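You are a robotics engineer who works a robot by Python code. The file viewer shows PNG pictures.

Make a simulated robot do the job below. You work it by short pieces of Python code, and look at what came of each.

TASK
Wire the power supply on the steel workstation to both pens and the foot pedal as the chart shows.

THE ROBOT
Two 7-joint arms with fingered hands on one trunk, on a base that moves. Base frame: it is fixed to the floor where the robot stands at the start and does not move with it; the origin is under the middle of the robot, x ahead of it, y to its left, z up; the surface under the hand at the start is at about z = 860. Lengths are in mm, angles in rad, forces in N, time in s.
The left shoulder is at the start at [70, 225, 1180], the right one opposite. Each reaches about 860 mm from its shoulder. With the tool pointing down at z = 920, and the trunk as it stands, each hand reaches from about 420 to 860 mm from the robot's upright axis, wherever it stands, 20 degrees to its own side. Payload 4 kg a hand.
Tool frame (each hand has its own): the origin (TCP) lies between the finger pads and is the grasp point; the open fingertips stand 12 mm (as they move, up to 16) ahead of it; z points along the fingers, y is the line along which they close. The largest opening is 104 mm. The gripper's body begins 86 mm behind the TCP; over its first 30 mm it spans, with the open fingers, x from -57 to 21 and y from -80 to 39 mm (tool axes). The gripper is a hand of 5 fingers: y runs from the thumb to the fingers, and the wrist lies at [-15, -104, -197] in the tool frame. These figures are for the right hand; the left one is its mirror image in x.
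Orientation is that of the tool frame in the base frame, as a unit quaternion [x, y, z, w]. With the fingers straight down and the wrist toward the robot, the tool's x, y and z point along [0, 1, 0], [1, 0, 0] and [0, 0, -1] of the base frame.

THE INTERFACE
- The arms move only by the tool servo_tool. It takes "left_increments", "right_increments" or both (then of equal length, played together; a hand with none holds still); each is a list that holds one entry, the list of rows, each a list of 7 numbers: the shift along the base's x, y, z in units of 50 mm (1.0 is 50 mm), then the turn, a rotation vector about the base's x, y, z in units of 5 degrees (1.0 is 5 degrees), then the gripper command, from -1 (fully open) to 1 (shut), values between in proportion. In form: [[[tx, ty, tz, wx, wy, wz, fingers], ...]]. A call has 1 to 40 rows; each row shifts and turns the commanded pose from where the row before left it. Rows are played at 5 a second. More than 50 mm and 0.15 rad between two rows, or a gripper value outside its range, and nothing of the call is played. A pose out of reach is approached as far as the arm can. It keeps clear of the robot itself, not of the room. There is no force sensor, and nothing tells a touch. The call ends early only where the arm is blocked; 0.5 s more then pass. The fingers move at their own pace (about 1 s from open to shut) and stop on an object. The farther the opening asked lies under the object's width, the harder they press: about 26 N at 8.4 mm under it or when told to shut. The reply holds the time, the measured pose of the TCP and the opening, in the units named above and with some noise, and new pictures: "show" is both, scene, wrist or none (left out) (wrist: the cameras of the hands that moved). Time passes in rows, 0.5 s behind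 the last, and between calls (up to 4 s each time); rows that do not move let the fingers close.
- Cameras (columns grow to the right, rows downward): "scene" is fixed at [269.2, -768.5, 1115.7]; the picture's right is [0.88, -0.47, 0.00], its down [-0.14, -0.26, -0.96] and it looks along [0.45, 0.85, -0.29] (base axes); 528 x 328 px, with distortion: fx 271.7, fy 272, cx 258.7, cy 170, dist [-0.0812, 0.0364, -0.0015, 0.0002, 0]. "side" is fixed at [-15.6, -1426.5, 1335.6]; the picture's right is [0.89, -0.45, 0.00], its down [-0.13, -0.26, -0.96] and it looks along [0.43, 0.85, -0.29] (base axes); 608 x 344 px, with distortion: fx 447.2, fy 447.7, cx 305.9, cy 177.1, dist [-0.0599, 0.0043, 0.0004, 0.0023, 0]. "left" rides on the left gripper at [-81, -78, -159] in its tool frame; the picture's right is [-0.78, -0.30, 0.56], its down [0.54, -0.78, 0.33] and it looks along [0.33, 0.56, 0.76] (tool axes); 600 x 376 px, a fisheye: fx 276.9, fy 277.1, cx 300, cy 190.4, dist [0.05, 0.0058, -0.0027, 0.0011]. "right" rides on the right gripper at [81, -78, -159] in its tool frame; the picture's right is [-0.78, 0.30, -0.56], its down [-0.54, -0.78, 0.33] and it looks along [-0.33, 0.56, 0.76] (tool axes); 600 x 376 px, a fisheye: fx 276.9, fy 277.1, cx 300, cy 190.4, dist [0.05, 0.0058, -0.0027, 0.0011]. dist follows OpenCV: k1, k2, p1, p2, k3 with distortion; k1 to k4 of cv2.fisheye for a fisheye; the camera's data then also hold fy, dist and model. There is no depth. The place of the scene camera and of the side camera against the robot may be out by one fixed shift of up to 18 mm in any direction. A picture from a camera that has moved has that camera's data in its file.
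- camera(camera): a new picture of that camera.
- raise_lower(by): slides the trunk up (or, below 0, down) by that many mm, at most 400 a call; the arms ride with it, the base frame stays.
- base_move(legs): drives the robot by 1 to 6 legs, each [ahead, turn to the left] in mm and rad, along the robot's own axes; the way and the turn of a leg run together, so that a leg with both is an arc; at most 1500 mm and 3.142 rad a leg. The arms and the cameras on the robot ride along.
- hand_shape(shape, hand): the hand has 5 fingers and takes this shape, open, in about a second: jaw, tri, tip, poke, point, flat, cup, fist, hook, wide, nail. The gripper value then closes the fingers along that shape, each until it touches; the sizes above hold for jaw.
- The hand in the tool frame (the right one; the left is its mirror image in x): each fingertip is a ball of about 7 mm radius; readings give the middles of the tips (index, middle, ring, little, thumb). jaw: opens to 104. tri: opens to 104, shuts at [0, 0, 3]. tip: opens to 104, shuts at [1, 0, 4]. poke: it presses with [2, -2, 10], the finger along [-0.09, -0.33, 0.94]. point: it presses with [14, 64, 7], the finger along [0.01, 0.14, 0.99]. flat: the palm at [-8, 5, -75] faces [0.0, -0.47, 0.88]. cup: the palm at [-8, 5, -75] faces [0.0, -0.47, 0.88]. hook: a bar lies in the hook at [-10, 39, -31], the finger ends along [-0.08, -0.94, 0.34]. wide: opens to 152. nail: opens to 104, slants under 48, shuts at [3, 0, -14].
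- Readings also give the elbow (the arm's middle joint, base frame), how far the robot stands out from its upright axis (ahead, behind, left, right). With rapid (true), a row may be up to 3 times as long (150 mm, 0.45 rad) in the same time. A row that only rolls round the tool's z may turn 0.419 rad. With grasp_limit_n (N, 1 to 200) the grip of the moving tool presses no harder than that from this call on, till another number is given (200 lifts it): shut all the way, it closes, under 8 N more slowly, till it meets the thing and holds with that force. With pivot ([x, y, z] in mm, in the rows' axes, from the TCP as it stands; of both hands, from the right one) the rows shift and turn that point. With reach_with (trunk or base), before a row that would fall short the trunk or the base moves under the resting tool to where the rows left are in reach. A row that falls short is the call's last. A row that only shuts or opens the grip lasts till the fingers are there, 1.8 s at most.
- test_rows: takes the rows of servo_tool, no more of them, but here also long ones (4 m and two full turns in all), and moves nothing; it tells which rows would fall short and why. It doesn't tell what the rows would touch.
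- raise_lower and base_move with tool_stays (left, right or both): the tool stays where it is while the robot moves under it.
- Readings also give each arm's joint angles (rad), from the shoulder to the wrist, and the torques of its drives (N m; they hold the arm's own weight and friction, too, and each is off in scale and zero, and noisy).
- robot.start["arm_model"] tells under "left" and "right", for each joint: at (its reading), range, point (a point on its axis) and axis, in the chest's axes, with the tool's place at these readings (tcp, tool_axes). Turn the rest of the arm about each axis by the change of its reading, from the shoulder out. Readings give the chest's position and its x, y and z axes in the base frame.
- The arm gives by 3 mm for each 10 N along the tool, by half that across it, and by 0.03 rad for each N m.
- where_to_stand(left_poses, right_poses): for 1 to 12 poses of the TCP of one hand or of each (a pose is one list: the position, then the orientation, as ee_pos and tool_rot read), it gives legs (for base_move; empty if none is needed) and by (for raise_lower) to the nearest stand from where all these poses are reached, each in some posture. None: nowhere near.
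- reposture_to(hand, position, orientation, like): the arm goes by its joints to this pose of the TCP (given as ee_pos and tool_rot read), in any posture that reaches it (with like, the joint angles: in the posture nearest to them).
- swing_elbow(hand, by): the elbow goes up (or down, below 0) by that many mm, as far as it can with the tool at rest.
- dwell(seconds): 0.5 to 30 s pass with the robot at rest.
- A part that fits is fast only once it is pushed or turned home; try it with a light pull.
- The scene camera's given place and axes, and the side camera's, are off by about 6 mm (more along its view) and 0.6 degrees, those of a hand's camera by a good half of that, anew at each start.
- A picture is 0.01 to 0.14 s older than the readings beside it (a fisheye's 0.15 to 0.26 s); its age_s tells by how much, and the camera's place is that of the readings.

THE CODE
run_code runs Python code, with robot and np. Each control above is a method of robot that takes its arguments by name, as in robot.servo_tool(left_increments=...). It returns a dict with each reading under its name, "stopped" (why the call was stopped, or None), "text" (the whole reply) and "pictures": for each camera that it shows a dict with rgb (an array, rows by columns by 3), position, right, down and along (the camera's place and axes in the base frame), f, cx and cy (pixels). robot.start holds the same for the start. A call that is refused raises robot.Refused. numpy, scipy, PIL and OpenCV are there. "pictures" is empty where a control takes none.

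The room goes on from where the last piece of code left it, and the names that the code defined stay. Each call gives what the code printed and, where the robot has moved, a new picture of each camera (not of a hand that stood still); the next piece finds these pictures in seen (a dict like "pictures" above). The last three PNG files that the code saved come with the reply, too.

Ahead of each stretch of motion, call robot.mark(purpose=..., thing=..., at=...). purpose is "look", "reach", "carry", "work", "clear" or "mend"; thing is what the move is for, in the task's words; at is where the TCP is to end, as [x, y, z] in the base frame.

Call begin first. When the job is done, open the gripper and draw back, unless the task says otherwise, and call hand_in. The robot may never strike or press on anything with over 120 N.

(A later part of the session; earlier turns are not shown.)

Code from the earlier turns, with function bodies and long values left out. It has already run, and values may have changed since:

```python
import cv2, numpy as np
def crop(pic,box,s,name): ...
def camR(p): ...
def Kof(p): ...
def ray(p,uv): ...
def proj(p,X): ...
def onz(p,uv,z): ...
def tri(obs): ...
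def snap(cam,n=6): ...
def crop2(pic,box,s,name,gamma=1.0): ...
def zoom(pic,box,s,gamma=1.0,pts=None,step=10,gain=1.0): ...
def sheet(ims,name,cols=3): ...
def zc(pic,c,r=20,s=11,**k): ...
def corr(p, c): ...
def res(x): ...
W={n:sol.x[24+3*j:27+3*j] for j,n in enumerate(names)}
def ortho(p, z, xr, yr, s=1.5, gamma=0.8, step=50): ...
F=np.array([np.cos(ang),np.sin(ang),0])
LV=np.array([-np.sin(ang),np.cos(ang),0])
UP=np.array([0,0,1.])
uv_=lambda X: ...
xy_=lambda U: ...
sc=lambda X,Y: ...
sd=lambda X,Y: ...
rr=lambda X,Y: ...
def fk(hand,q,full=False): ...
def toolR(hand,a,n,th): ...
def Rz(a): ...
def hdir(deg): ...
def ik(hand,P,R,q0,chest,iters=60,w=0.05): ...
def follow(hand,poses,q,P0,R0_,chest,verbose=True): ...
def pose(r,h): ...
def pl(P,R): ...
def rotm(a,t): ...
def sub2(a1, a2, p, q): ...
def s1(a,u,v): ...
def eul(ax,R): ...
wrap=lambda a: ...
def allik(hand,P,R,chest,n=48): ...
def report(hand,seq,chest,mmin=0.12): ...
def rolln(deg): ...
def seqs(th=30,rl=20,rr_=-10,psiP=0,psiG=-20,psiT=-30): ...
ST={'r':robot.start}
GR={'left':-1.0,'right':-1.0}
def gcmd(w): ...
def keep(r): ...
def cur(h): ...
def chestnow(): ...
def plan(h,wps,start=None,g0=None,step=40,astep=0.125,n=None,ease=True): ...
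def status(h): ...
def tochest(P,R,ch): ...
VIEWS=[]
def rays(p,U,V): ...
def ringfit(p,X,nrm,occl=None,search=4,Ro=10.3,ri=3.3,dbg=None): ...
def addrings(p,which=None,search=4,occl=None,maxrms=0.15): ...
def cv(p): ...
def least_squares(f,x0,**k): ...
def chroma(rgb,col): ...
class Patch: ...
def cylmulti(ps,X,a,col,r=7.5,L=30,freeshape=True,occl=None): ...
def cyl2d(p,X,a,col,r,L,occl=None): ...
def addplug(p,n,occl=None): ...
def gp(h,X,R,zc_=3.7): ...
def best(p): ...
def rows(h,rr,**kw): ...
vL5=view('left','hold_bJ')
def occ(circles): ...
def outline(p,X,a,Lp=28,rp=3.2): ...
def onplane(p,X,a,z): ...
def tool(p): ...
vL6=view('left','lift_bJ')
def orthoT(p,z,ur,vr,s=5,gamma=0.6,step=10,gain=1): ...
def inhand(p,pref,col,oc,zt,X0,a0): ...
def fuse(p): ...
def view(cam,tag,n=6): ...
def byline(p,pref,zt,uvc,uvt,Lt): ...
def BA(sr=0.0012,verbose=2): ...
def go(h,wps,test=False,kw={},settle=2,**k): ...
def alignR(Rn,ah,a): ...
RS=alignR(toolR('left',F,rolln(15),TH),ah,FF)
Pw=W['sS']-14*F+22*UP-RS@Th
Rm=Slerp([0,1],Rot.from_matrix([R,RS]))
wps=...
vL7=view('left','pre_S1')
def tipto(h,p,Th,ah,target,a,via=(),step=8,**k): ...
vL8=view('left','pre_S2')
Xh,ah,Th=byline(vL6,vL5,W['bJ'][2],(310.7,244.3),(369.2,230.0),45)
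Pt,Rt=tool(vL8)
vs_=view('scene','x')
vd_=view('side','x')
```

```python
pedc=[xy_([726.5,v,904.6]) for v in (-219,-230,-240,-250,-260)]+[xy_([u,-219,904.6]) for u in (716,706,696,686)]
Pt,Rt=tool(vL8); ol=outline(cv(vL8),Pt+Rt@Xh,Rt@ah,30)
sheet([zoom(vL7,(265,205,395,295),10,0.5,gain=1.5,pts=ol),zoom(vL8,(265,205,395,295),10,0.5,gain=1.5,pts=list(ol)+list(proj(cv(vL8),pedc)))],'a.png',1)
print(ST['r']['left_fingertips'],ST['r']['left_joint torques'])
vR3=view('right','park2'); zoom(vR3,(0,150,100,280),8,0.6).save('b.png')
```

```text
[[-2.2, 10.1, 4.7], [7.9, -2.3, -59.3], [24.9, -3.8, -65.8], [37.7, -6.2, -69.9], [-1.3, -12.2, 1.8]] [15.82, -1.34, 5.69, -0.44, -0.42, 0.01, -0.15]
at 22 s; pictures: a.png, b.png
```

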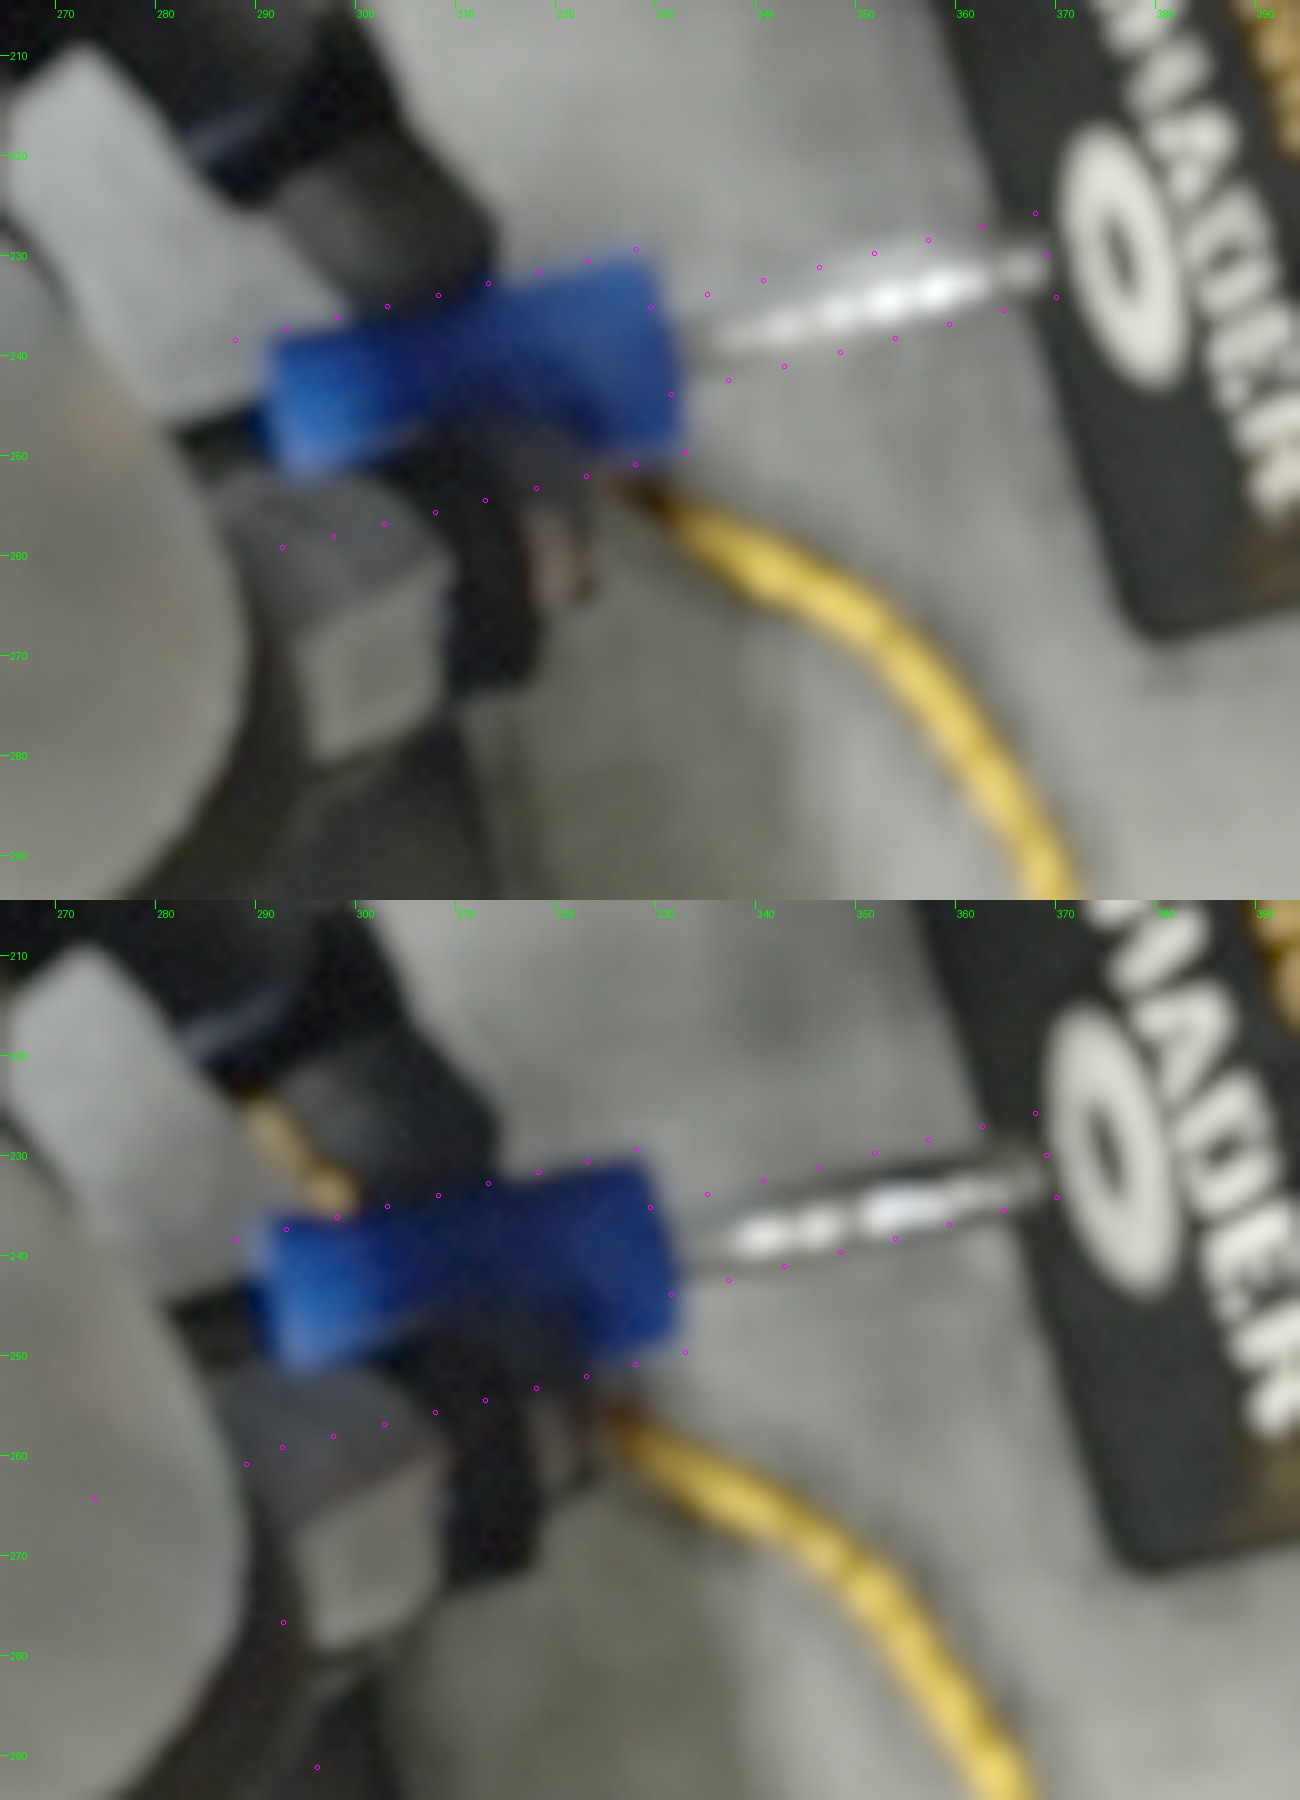

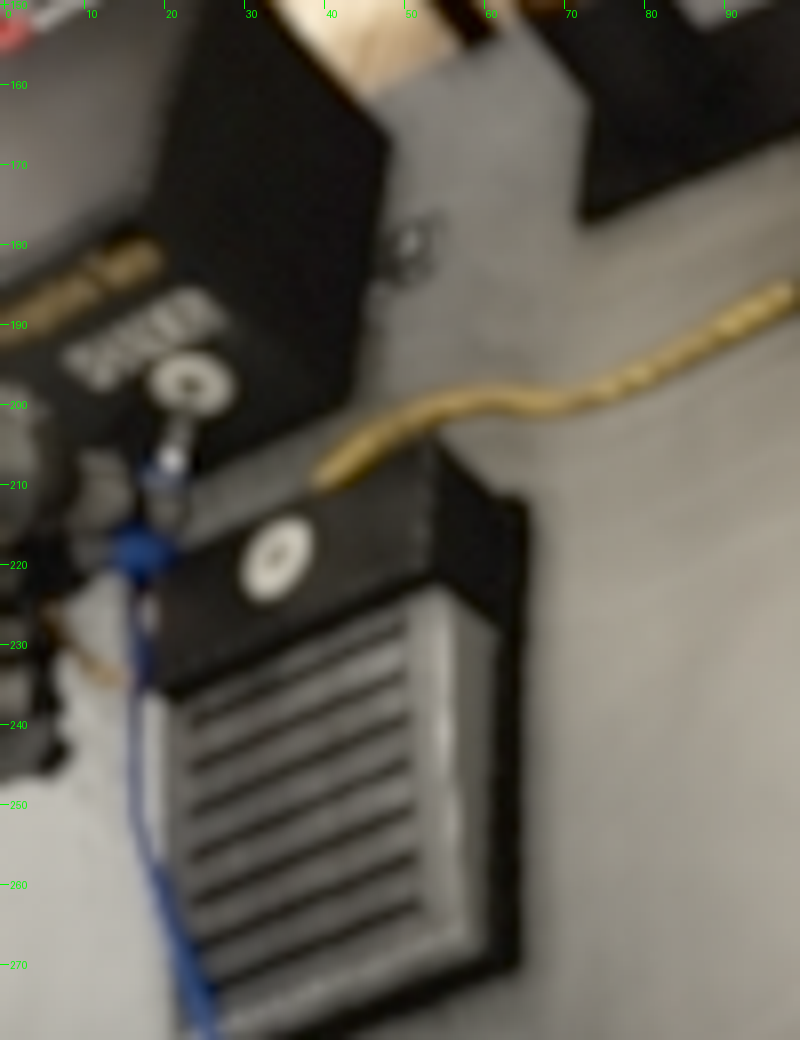

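```python
addrings(vR3,['sS','ped','teal','gold'],maxrms=0.13)
for n in ('rJ','yR'): addplug(vR3,n)
BA()
Xh,ah,Th=byline(vL6,vL5,W['bJ'][2],(310.7,244.3),(369.2,230.0),45)
Pt,Rt=tool(vL8); pc=cv(vR3)
axp=[Pt+Rt@(Xh+ah*t) for t in (-24,-15,0,15,30,45)]
sheet([zoom(vR3,(2,188,42,238),20,0.5,gain=1.3,step=5),zoom(vR3,(2,188,42,238),20,0.5,gain=1.3,step=5,pts=list(proj(pc,axp))+[proj(pc,W['sS'])]+list(proj(pc,pedc)))],'a.png',2)
print(proj(pc,axp), proj(pc,axp[-1]-UP)-proj(pc,axp[-1]),proj(pc,axp[-1]+LV)-proj(pc,axp[-1]))
```

```text
right park2 sS [ 23.42 197.33] [-0.19 -0.  ] rms 0.071 
right park2 ped [ 34.32 219.26] [-0.32  0.25] rms 0.034 
right park2 teal [ 93.08 111.25] [-0.06  0.17] rms 0.070 
right park2 gold [ 58.42 120.32] [ 0.73 -6.83] rms 0.341 REJ
right park2 rJ [115.73 295.61] [-0.85  0.52] 0.035 [ 0. -1. -0.]
right park2 yR [109.79 181.46] [ 0.22 -0.12] 0.03 [ 0.01 -1.   -0.  ]
cost 30.3 n 169
right [ 1.26 -0.64  1.95] [ 0.3   0.   -0.01]
left [-1.6  -0.76  0.12] [-0.32 -0.27 -0.08]
{'bJ': (587.1, -425.7, 869.1), 'gold': (854.6, -351.6, 976.4), 'ped': (711.2, -264.5, 904.8), 'rJ': (525.8, -415.8, 869.0), 'sL': (794.3, -149.2, 898.0), 'sP': (794.2, -87.2, 898.0), 'sS': (794.4, -211.2, 898.0), 'teal': (855.0, -435.4, 976.4), 'yR': (762.9, -419.6, 868.8)}
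left pre_S2 [ 0.06 -0.33 -0.32] [-0.02  0.   -0.03] {'sP': (0.2, 0.1), 'sL': (-0.1, 0.0), 'sS': (0.0, -0.1), 'ped': (-0.0, 0.0)}
right park2 [ 0.12 -0.06 -0.02] [-0.02 -0.02  0.02] {'sS': (-0.0, 0.1), 'ped': (0.0, -0.1), 'teal': (-0.0, -0.0), 'rJ': (0.4, -0.2), 'yR': (-0.4, 0.3)}
len 44.78217855848929 dir [-0.06 -1.    0.  ]
[[ 17.35 226.01]
 [ 17.96 222.29]
 [ 19.01 216.24]
 [ 20.09 210.36]
 [ 21.19 204.66]
 [ 22.31 199.13]] [0.3  0.27] [-0.33  0.16]
at 22 s; pictures: a.png
```

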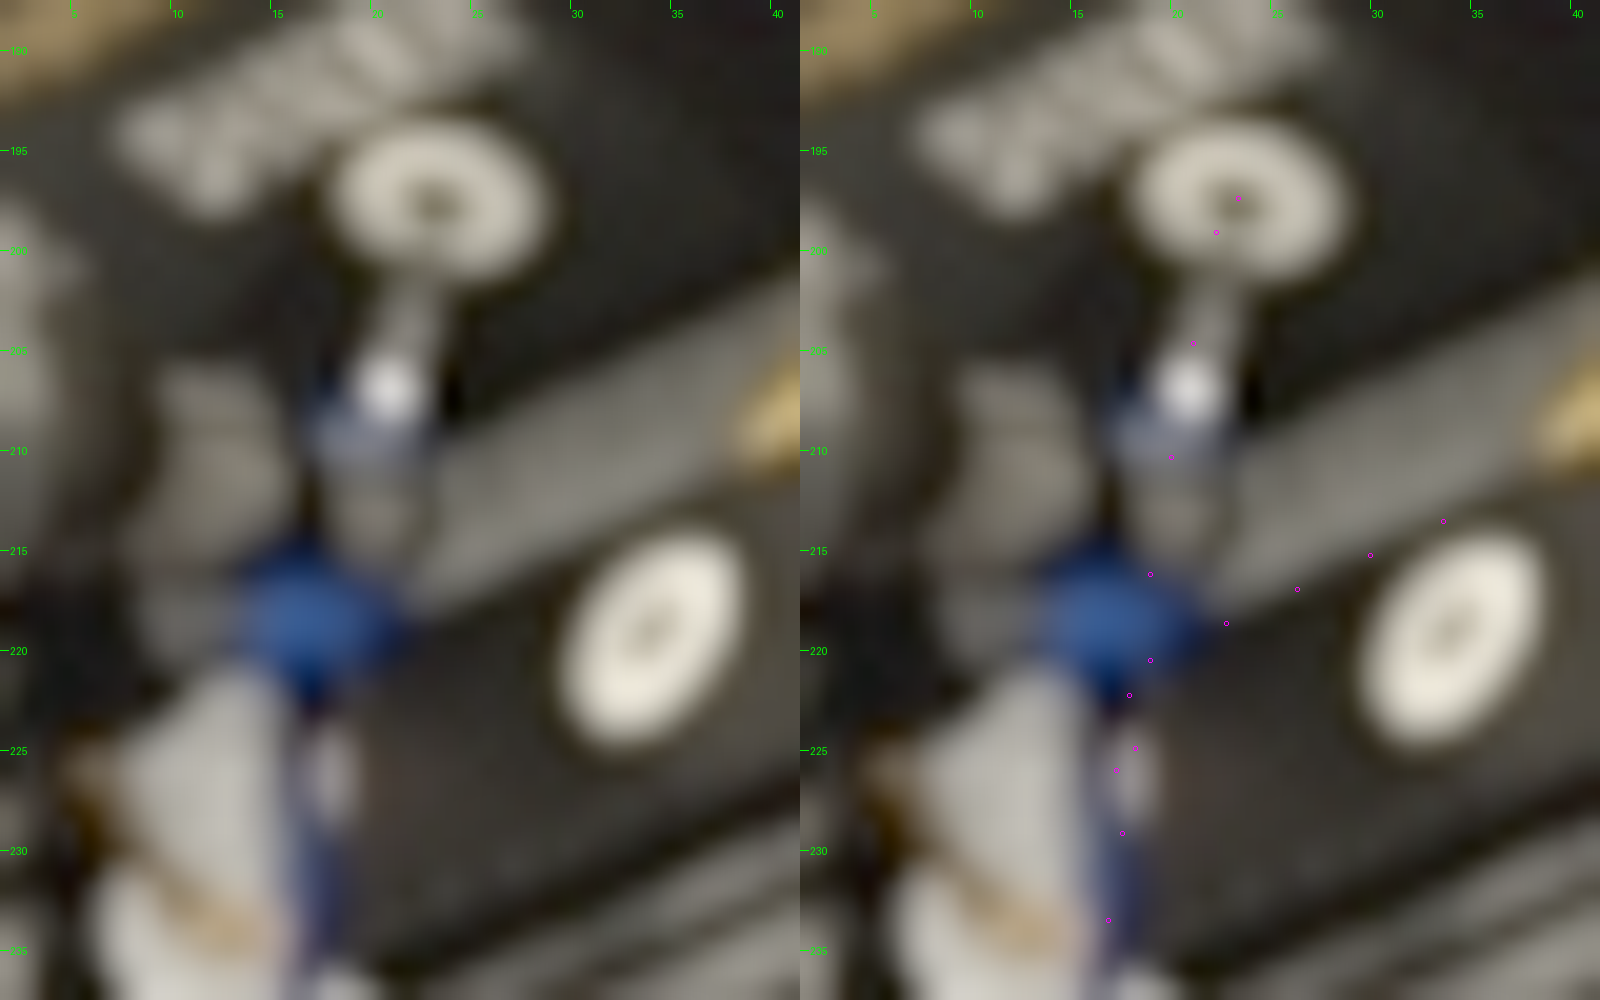

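```python
robot.mark(purpose='work',thing='blue cord jack plug into SHADER',at=[float(v) for v in W['sS']+30*F-Rt@Th])
def nudge(h,d,n=2,settle=2,g=None,rot=(0,0,0),**kw):
    g=GR[h] if g is None else g; d=xy_(d); w=xy_(rot)/5
    return rows(h,[[*(d/50/n),*(w/n),g]]*n+[[0]*6+[g]]*settle,**kw)
r=nudge('left',[5.5,0,0]); print(r['left_joint torques'])
vL9=view('left','pre_S3'); vR4=view('right','x'); VIEWS.pop()
addrings(vL9,['sP','sL','ped'],maxrms=0.2)
BA(verbose=1)
Xh,ah,Th=byline(vL6,vL5,W['bJ'][2],(310.7,244.3),(369.2,230.0),45)
Pt,Rt=tool(vL9); print('tip-socket',uv_(Pt+Rt@Th-W['sS']),'axis',uv_(Rt@ah))
zoom(vL9,(275,205,395,275),11,0.5,gain=1.5,pts=list(outline(cv(vL9),Pt+Rt@Xh,Rt@ah,30))+[proj(cv(vL9),W['sS'])]).save('a.png')
axp=[Pt+Rt@(Xh+ah*t) for t in (-24,-15,0,15,30,45)]
zoom(vR4,(2,188,42,238),20,0.5,gain=1.3,step=5,pts=list(proj(cv(vR3),axp))).save('b.png')
```

```text
left uv [ 746.44 -210.17  902.8 ] w 8.3 q [ 1.67  0.47 -2.04  1.7  -1.85  1.72  0.62] elb [ 673.    4. 1204.] chest z 1184.3 t 23.3
[16.67, 0.35, 4.96, -0.66, -0.47, 0.61, -0.08]
left pre_S3 sP [323.68  96.69] [-0.31  1.09] rms 0.074 
left pre_S3 sL [344.51 155.63] [-0.24  1.24] rms 0.113 
left pre_S3 ped [272.55 332.1 ] [-0.55  2.22] rms 0.120 
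cost 34.4 n 175
right [ 1.42 -0.62  2.12] [0.3 0.  0. ]
left [-1.4  -0.78  0.26] [-0.3  -0.27 -0.07]
{'bJ': (587.2, -425.9, 869.1), 'gold': (854.6, -351.9, 976.4), 'ped': (711.2, -264.8, 904.8), 'rJ': (525.9, -416.0, 869.0), 'sL': (794.4, -149.5, 898.0), 'sP': (794.2, -87.5, 898.1), 'sS': (794.5, -211.4, 898.0), 'teal': (855.0, -435.7, 976.4), 'yR': (763.0, -419.8, 868.8)}
left pre_S3 [ 0.44  0.9  -0.15] [ 0.01  0.   -0.01] {'sP': (0.0, -0.1), 'sL': (-0.0, 0.1), 'ped': (0.0, -0.1)}
len 44.763194158023914 dir [-0.06 -1.    0.  ]
tip-socket [ 0.48 -0.89  0.53] axis [ 1. -0.  0.]
at 24 s; pictures: scene, left, side, a.png, b.png
```

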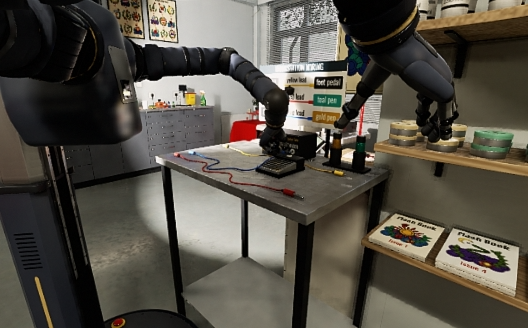

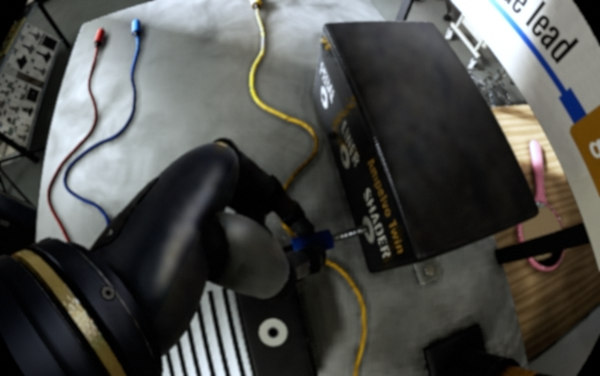

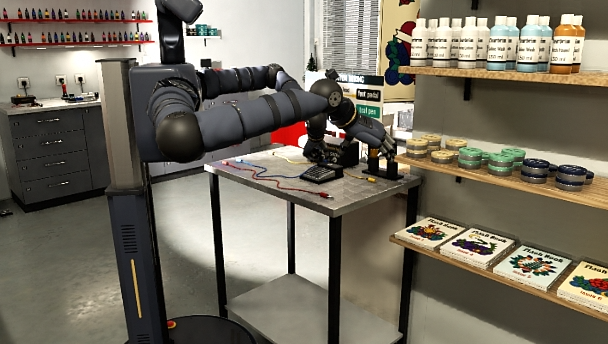

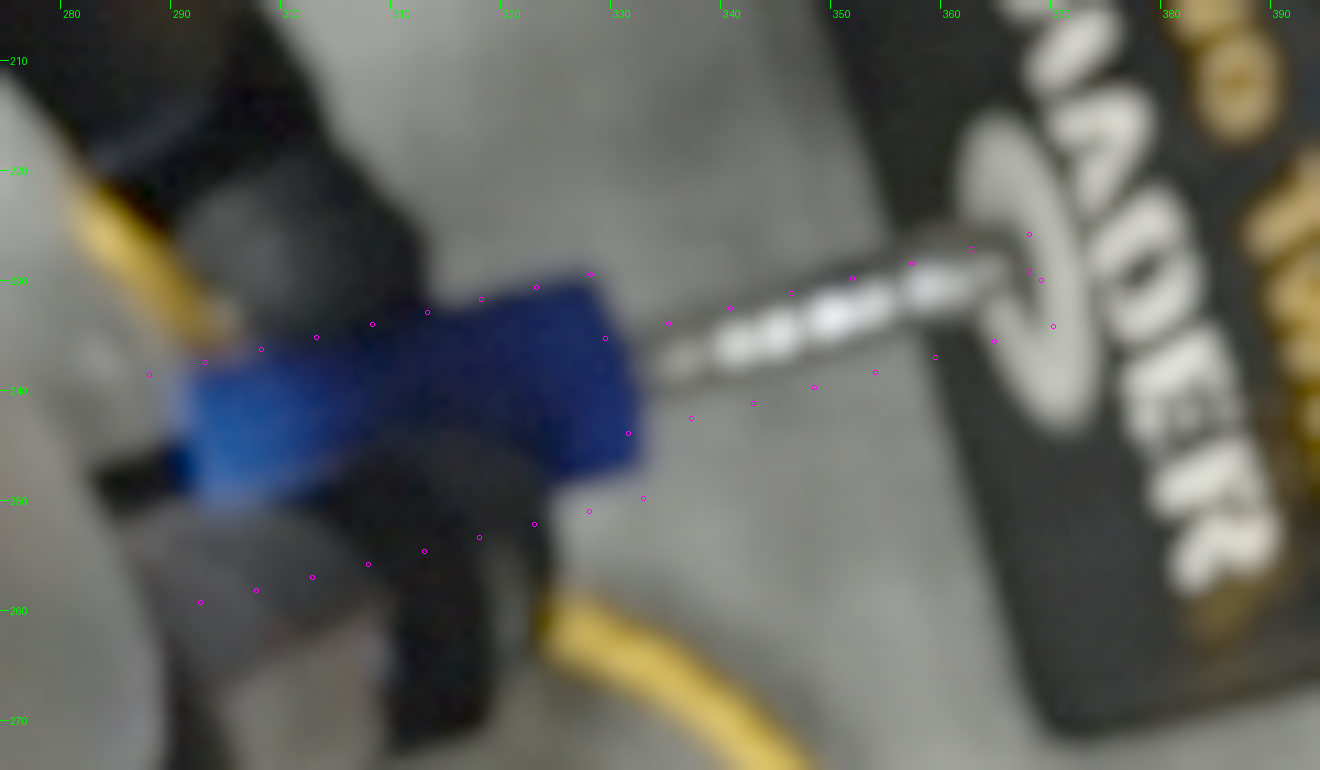

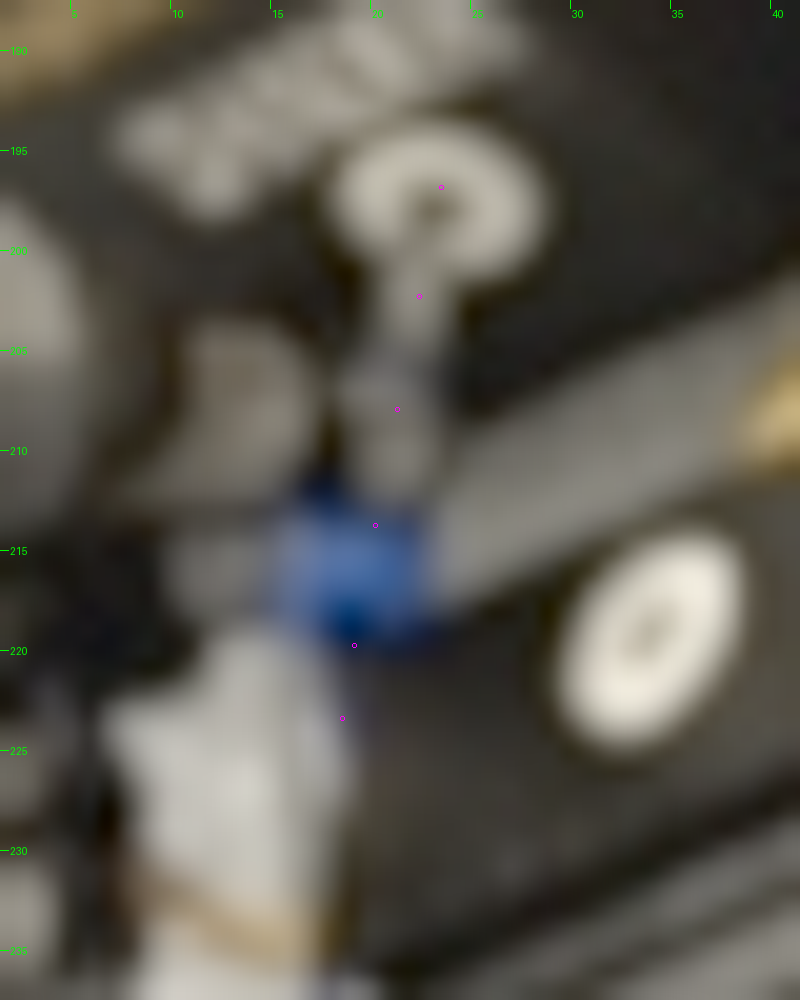

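```python
r=nudge('left',[14,0.4,-0.4],n=4); print(r['left_joint torques'],r['left_fingertips'])
def check(h,tag,sock,Xh,ah,Th,rings,Lp=30,box=(275,205,395,275),ba=False,name='a.png',occl=None,gain=1.5,gamma=.5):
    p=view(h,tag); addrings(p,rings,maxrms=0.2,occl=occl)
    if ba: BA(verbose=1)
    else: posefit(p)
    Pt,Rt=tool(p); print('tip-socket (if seat unchanged)',uv_(Pt+Rt@Th-W[sock]),'axis',uv_(Rt@ah))
    zoom(p,box,1320/(box[2]-box[0]),gamma,gain=gain,pts=list(outline(cv(p),Pt+Rt@Xh,Rt@ah,Lp))+[proj(cv(p),W[sock])]).save(name); return p
def posefit(p,sp=0.4,sr=0.0012):
    k=list(p.get('obs',{}))
    if not k: return
    def f(x):
        p['dv']=x; return np.r_[((proj(cv(p),[W[n] for n in k])-np.array([p['obs'][n] for n in k]))/0.15).ravel(),x[:3]/sp,x[3:]/sr]
    s=least_squares(f,np.zeros(6),x_scale=[1,1,1,.003,.003,.003]); p['dv']=s.x; print('dv',uv_(s.x[:3]),np.degrees(s.x[3:]),'cost',round(s.cost,1))
vL10=check('left','in_S1','sS',Xh,ah,Th,['sP','sL','ped'])
vR4=view('right','x'); VIEWS.pop(); zoom(vR4,(2,188,42,238),20,0.5,gain=1.3,step=5).save('b.png')
```

```text
left uv [ 758.83 -207.56  903.6 ] w 8.3 q [ 1.67  0.48 -2.04  1.67 -1.86  1.71  0.58] elb [ 674.    2. 1208.] chest z 1184.8 t 25.2
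[15.2, 0.01, 4.88, -0.75, -0.51, -0.15, -0.18] [[-1.9, 4.3, 2.1], [7.4, -2.9, -58.7], [24.9, -3.8, -65.8], [37.7, -6.2, -69.9], [-2.9, -6.6, 0.5]]
left in_S1 sP [311.82  98.97] [ 0.17 -2.35] rms 0.062 
left in_S1 sL [331.14 158.95] [ 0.16 -2.45] rms 0.096 
left in_S1 ped [255.37 337.28] [-0.07 -0.4 ] rms 0.110 
dv [-0.23 -0.76 -2.05] [-0.07  0.   -0.08] cost 20.7
tip-socket (if seat unchanged) [12.15  0.17  0.34] axis [1. 0. 0.]
at 25 s; pictures: scene, left, side, a.png, b.png
```

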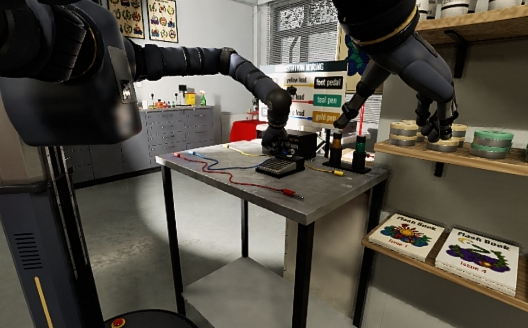

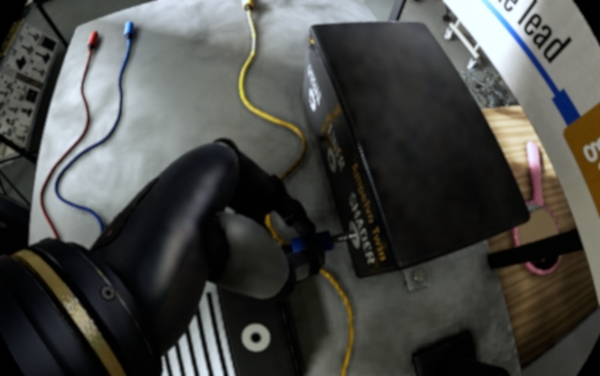

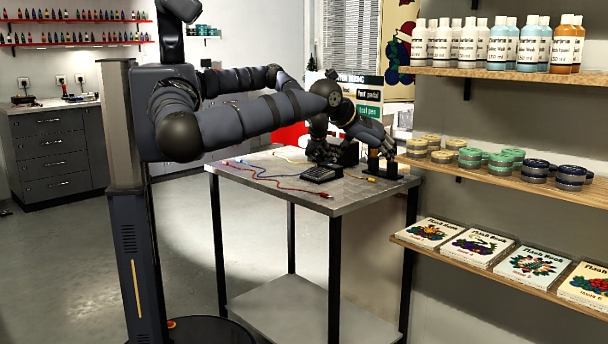

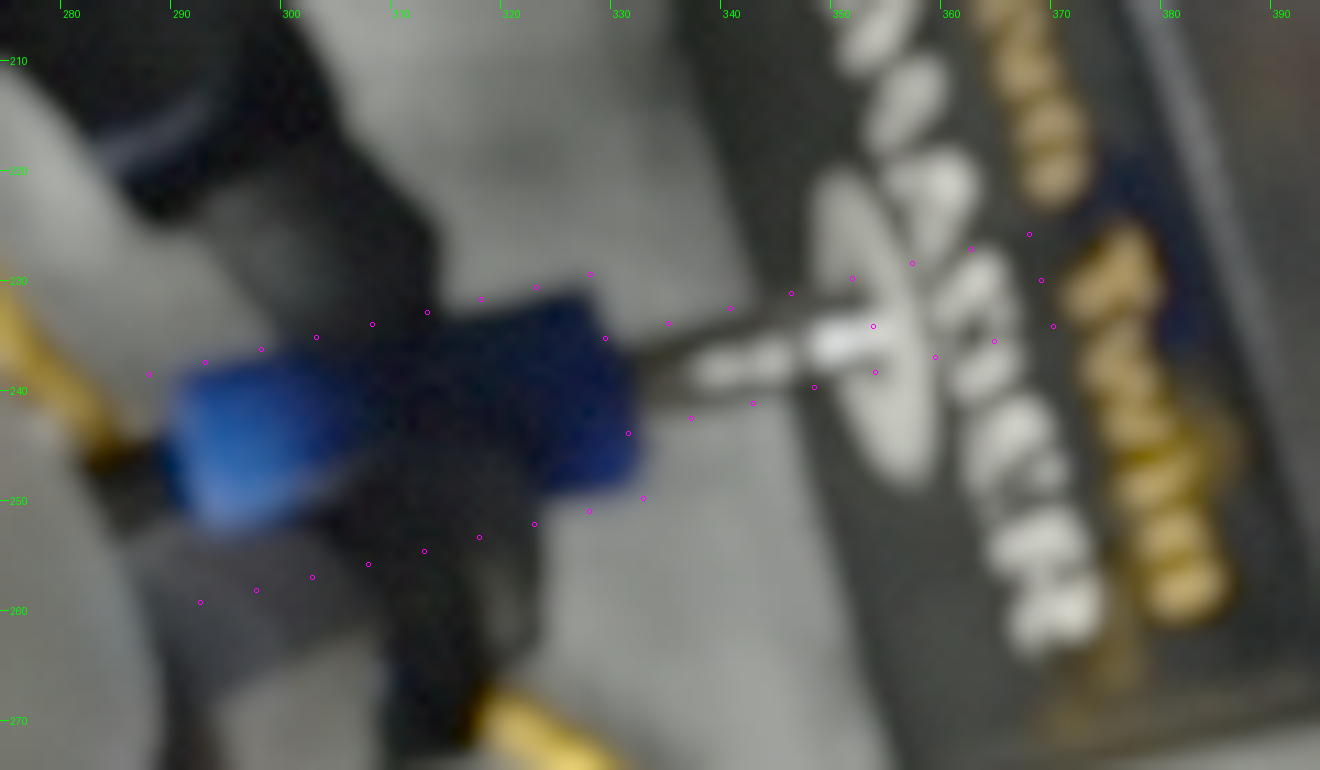

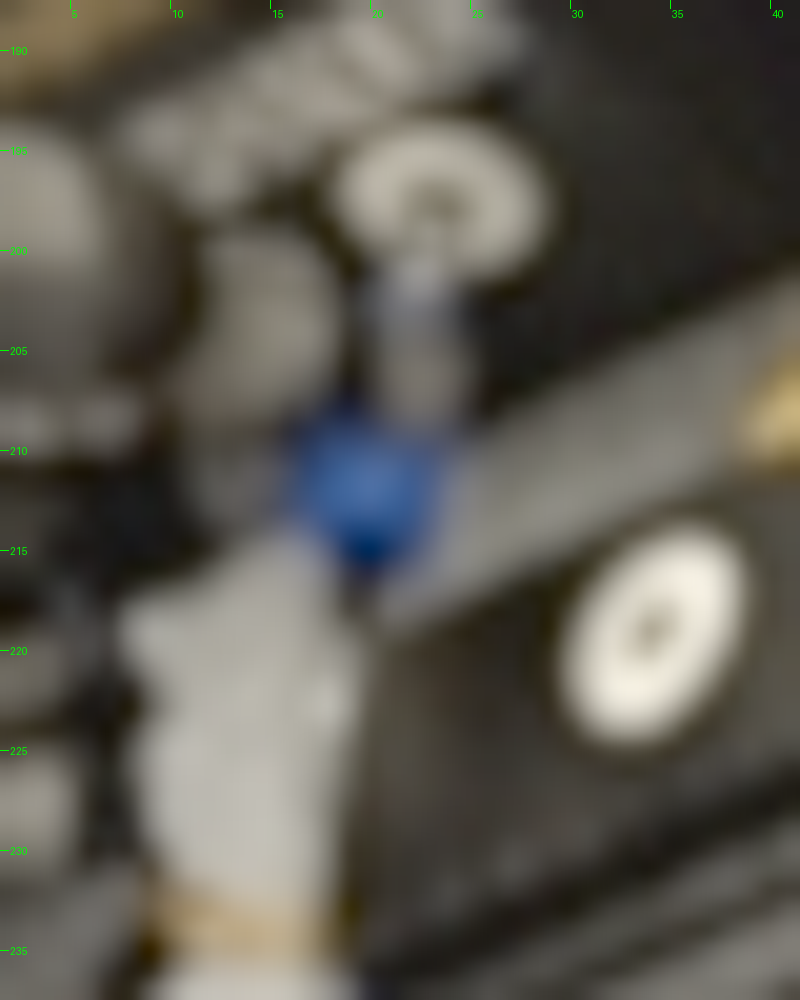

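```python
sheet([zoom(p,(270,205,345,285),9,0.4,gain=2.0) for p in (vL7,vL8,vL9,vL10)],'a.png',2)
for p in (vR3,vR4):
    f=ringfit(cv(vR3)|{'rgb':p['rgb']},W['ped'],UP); g=ringfit(cv(vR3)|{'rgb':p['rgb']},W['teal'],UP); print(f['uv'],g['uv'])
print(ST['r']['text'])
```

```text
[ 34.32 219.26] [ 93.08 111.25]
[ 34.36 219.15] [ 93.07 111.29]
clock: 25.2
left_ee_pos: [786.4, 22.0, 903.6]
left_tool_rot: [-0.206, 0.926, -0.071, 0.309]
left_grip_width: 8.3
left_shape: tip
left_fingertips: [[-1.9, 4.3, 2.1], [7.4, -2.9, -58.7], [24.9, -3.8, -65.8], [37.7, -6.2, -69.9], [-2.9, -6.6, 0.5]]
left_joint angles: [1.672, 0.482, -2.039, 1.669, -1.857, 1.71, 0.581]
left_joint torques: [15.2, 0.01, 4.88, -0.75, -0.51, -0.15, -0.18]
left_elbow: [644.2, 197.3, 1208.2]
right_ee_pos: [587.3, -514.7, 1069.6]
right_tool_rot: [0.809, 0.505, 0.255, -0.159]
right_grip_width: 103.5
right_shape: jaw
right_fingertips: [[6.1, 58.1, 3.3], [-10.7, 59.3, 3.2], [-28.7, 58.5, -0.9], [-42.6, 56.5, -19.3], [-0.2, -58.8, 1.8]]
right_joint angles: [1.084, 1.428, -0.915, 1.864, -1.489, 0.902, -2.409]
right_joint torques: [9.73, 5.38, 7.75, -0.24, -0.08, -1.11, 0.16]
right_elbow: [133.7, -592.1, 1164.4]
left joints allow a turn about the tool's z of: [1.745, -2.793]
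trunk travel left (down, up): [-677.0, 263.0]
robot x, y, heading: [180.1, -31.6, -0.317]
stands out: [611.0, 270.0, 438.0, 616.0]
chest position: [179.6, -27.8, 1184.8]
chest axes: [[0.9502, -0.3116, 0.0006], [0.3116, 0.9502, 0.0003], [-0.0007, -0.0001, 1.0]]
at 25 s; pictures: a.png
```

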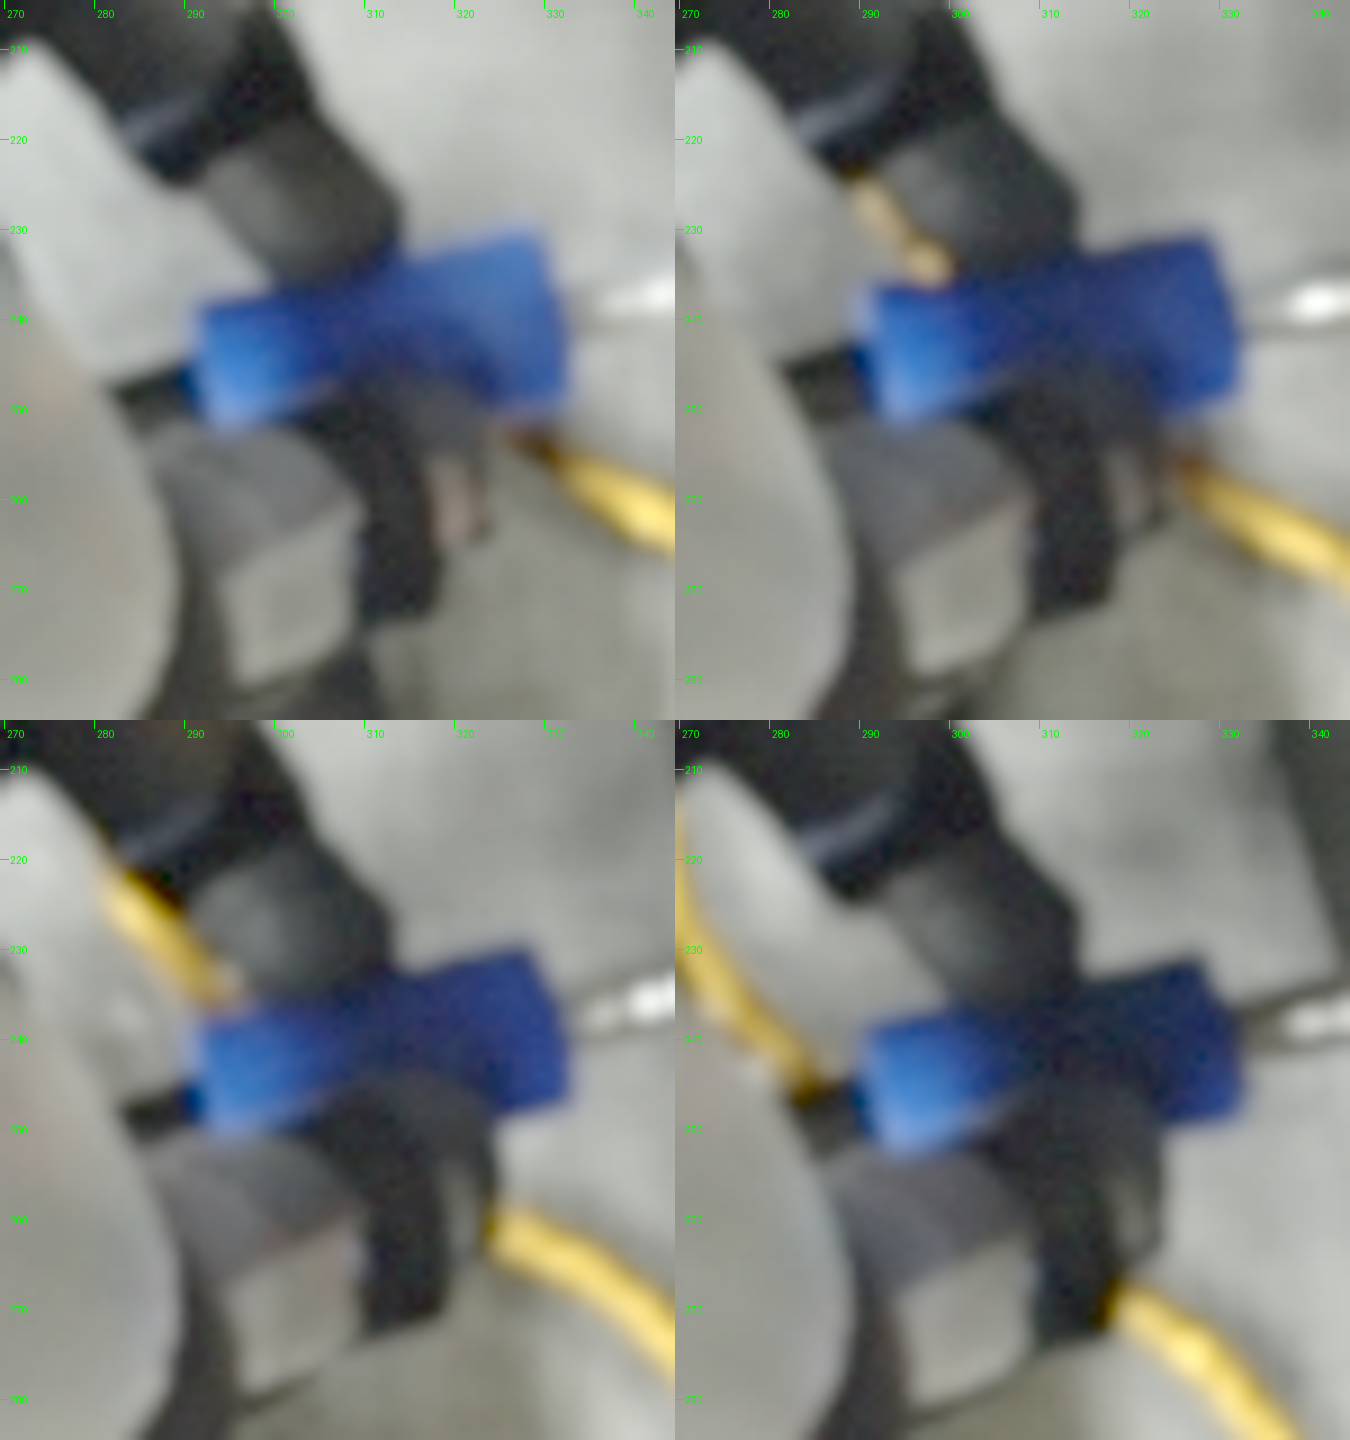

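```python
r=nudge('left',[19.5,0,0],n=4); print(r['left_joint torques'],r['left_fingertips'])
vL11=check('left','in_S2','sS',Xh,ah,Th,['ped'],box=(270,205,370,285),gain=2,gamma=.4)
vR4=view('right','x'); VIEWS.pop(); zoom(vR4,(2,183,42,233),20,0.5,gain=1.3,step=5).save('b.png')
```

```text
left uv [ 779.26 -208.43  902.8 ] w 3.5 q [ 1.67  0.49 -2.04  1.61 -1.87  1.69  0.52] elb [ 676.    5. 1206.] chest z 1184.0 t 26.8
[15.16, -0.49, 4.57, -0.39, 0.05, 0.25, -0.23] [[-1.7, 4.3, 3.2], [8.3, -3.9, -49.8], [25.7, -6.8, -58.0], [36.5, -7.3, -65.0], [-1.0, -5.7, 1.5]]
left in_S2 ped [224.25 341.97] [ 1.1  -0.25] rms 0.123 
dv [-0.66 -0.04  0.17] [-0.01  0.   -0.02] cost 1.6
tip-socket (if seat unchanged) [33.39  0.03  1.61] axis [1. 0. 0.]
at 27 s; pictures: scene, left, side, a.png, b.png
```

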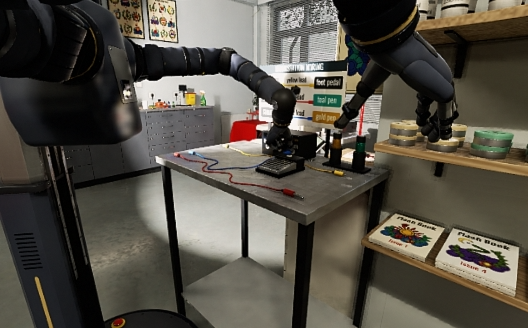

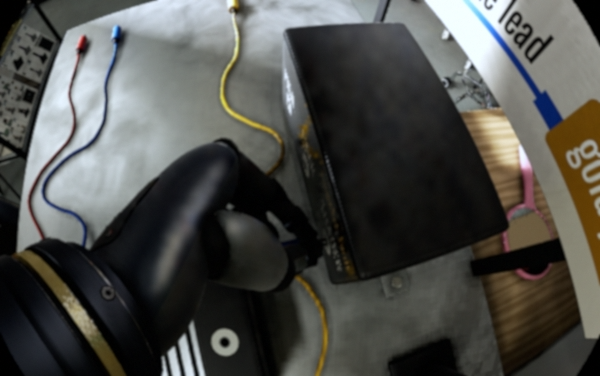

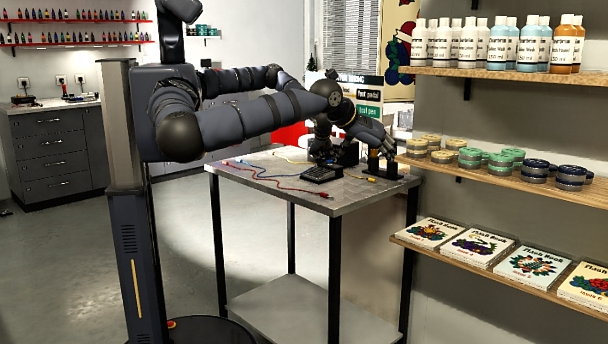

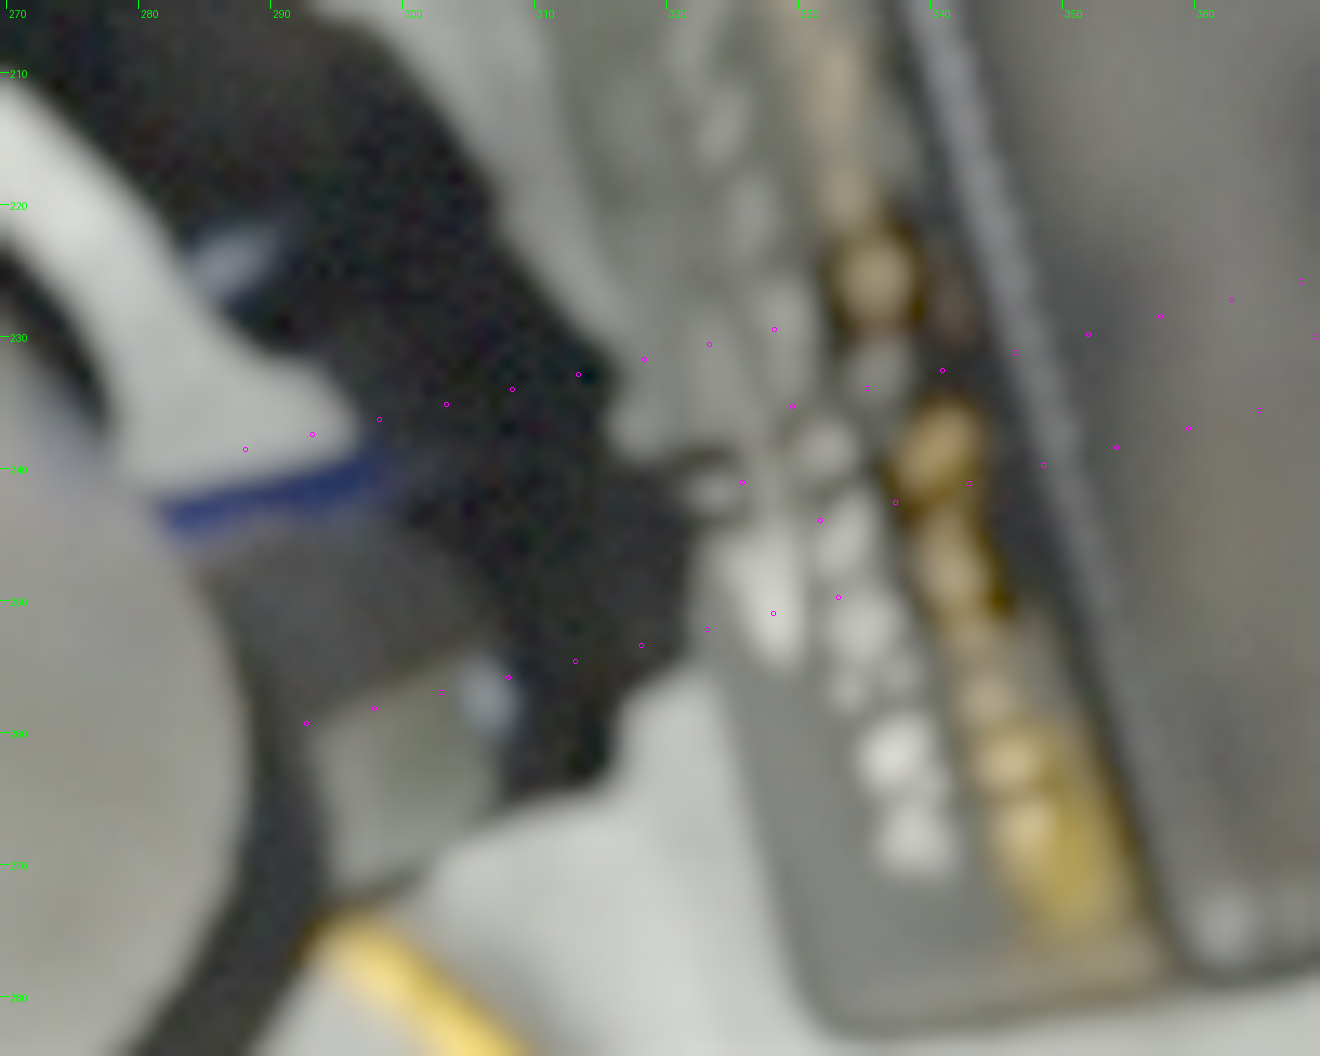

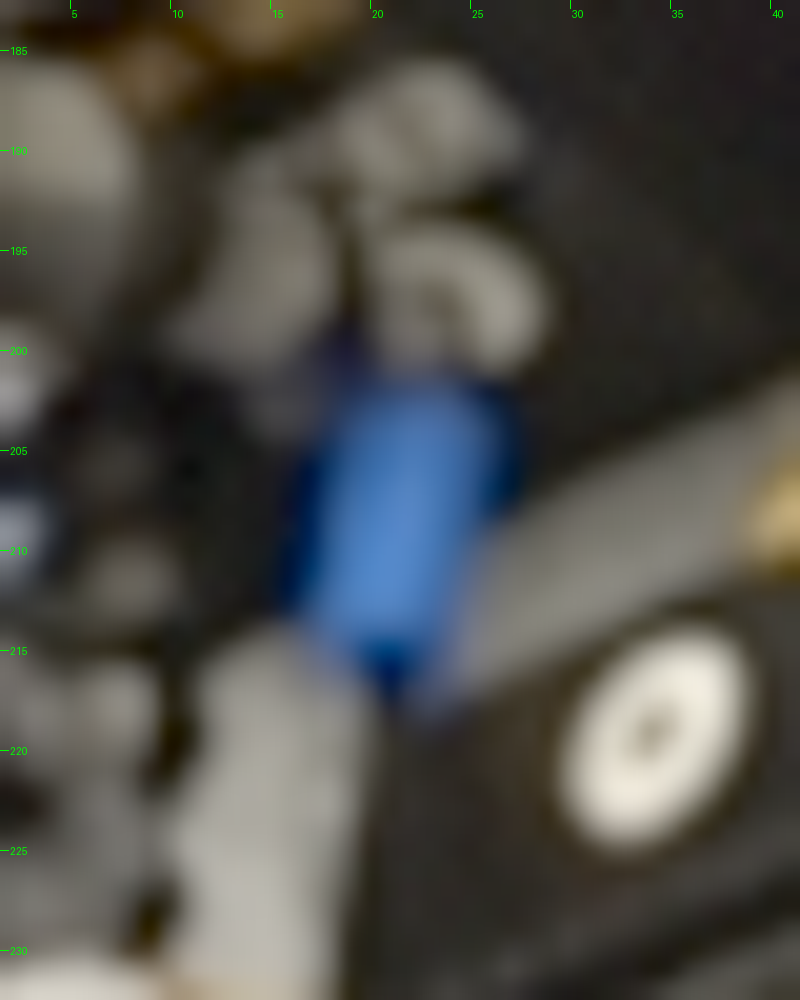

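```python
Pt,Rt=tool(vL11); Xc=W['sS']+(12.5-45-2)*F; tg=Xc-Rt@np.array([-1.2,-1.2,1.0])
robot.mark(purpose='mend',thing='blue cord jack plug in SHADER',at=[float(v) for v in tg])
d=tg-Pt; print(uv_(d))
g=gcmd(29); dz=np.array([0,0,d[2]]); dh=d-dz
r=rows('left',[[0,0,0,0,0,0,g],[*(dh*.5/50),0,0,0,g],[*((dh*.5+dz*.5)/50),0,0,0,g],[*(dz*.5/50),0,0,0,g],[0]*6+[g],[0]*6+[g]])
print(r['left_fingertips'])
vL12=view('left','regrip'); addrings(vL12,['sP','sL','ped'],maxrms=.2); posefit(vL12)
Pt,Rt=tool(vL12); print(uv_(Pt-tg))
zoom(vL12,(265,195,385,290),11,0.45,gain=1.8,pts=list(outline(cv(vL12),W['sS']-32.5*F,F,17.5))+list(proj(cv(vL12),[Pt+Rt@[-1,21,3.5],Pt+Rt@[-1,-21,3.5]]))).save('a.png')
vR4=view('right','x'); VIEWS.pop(); zoom(vR4,(2,183,42,233),20,0.5,gain=1.3,step=5).save('b.png')
```

```text
[-20.73  -1.01  -5.16]
left uv [ 759.21 -209.76  896.7 ] w 28.4 q [ 1.69  0.47 -2.07  1.67 -1.84  1.68  0.59] elb [ 674.    1. 1209.] chest z 1179.7 t 29.0
[[-0.6, 21.6, 3.9], [9.1, -4.1, -46.8], [24.9, -7.0, -56.4], [35.4, -7.5, -62.6], [-0.4, -23.3, 2.8]]
left regrip sP [311.    94.86] [ 0.41 -0.03] rms 0.069 
left regrip sL [330.96 155.49] [ 0.52 -0.13] rms 0.100 
left regrip ped [252.87 338.04] [0.63 0.77] rms 0.128 
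dv [-0.31  0.38 -0.5 ] [-0.    0.   -0.04] cost 2.8
[ 0.42  0.66 -1.62]
at 29 s; pictures: scene, left, side, a.png, b.png
```

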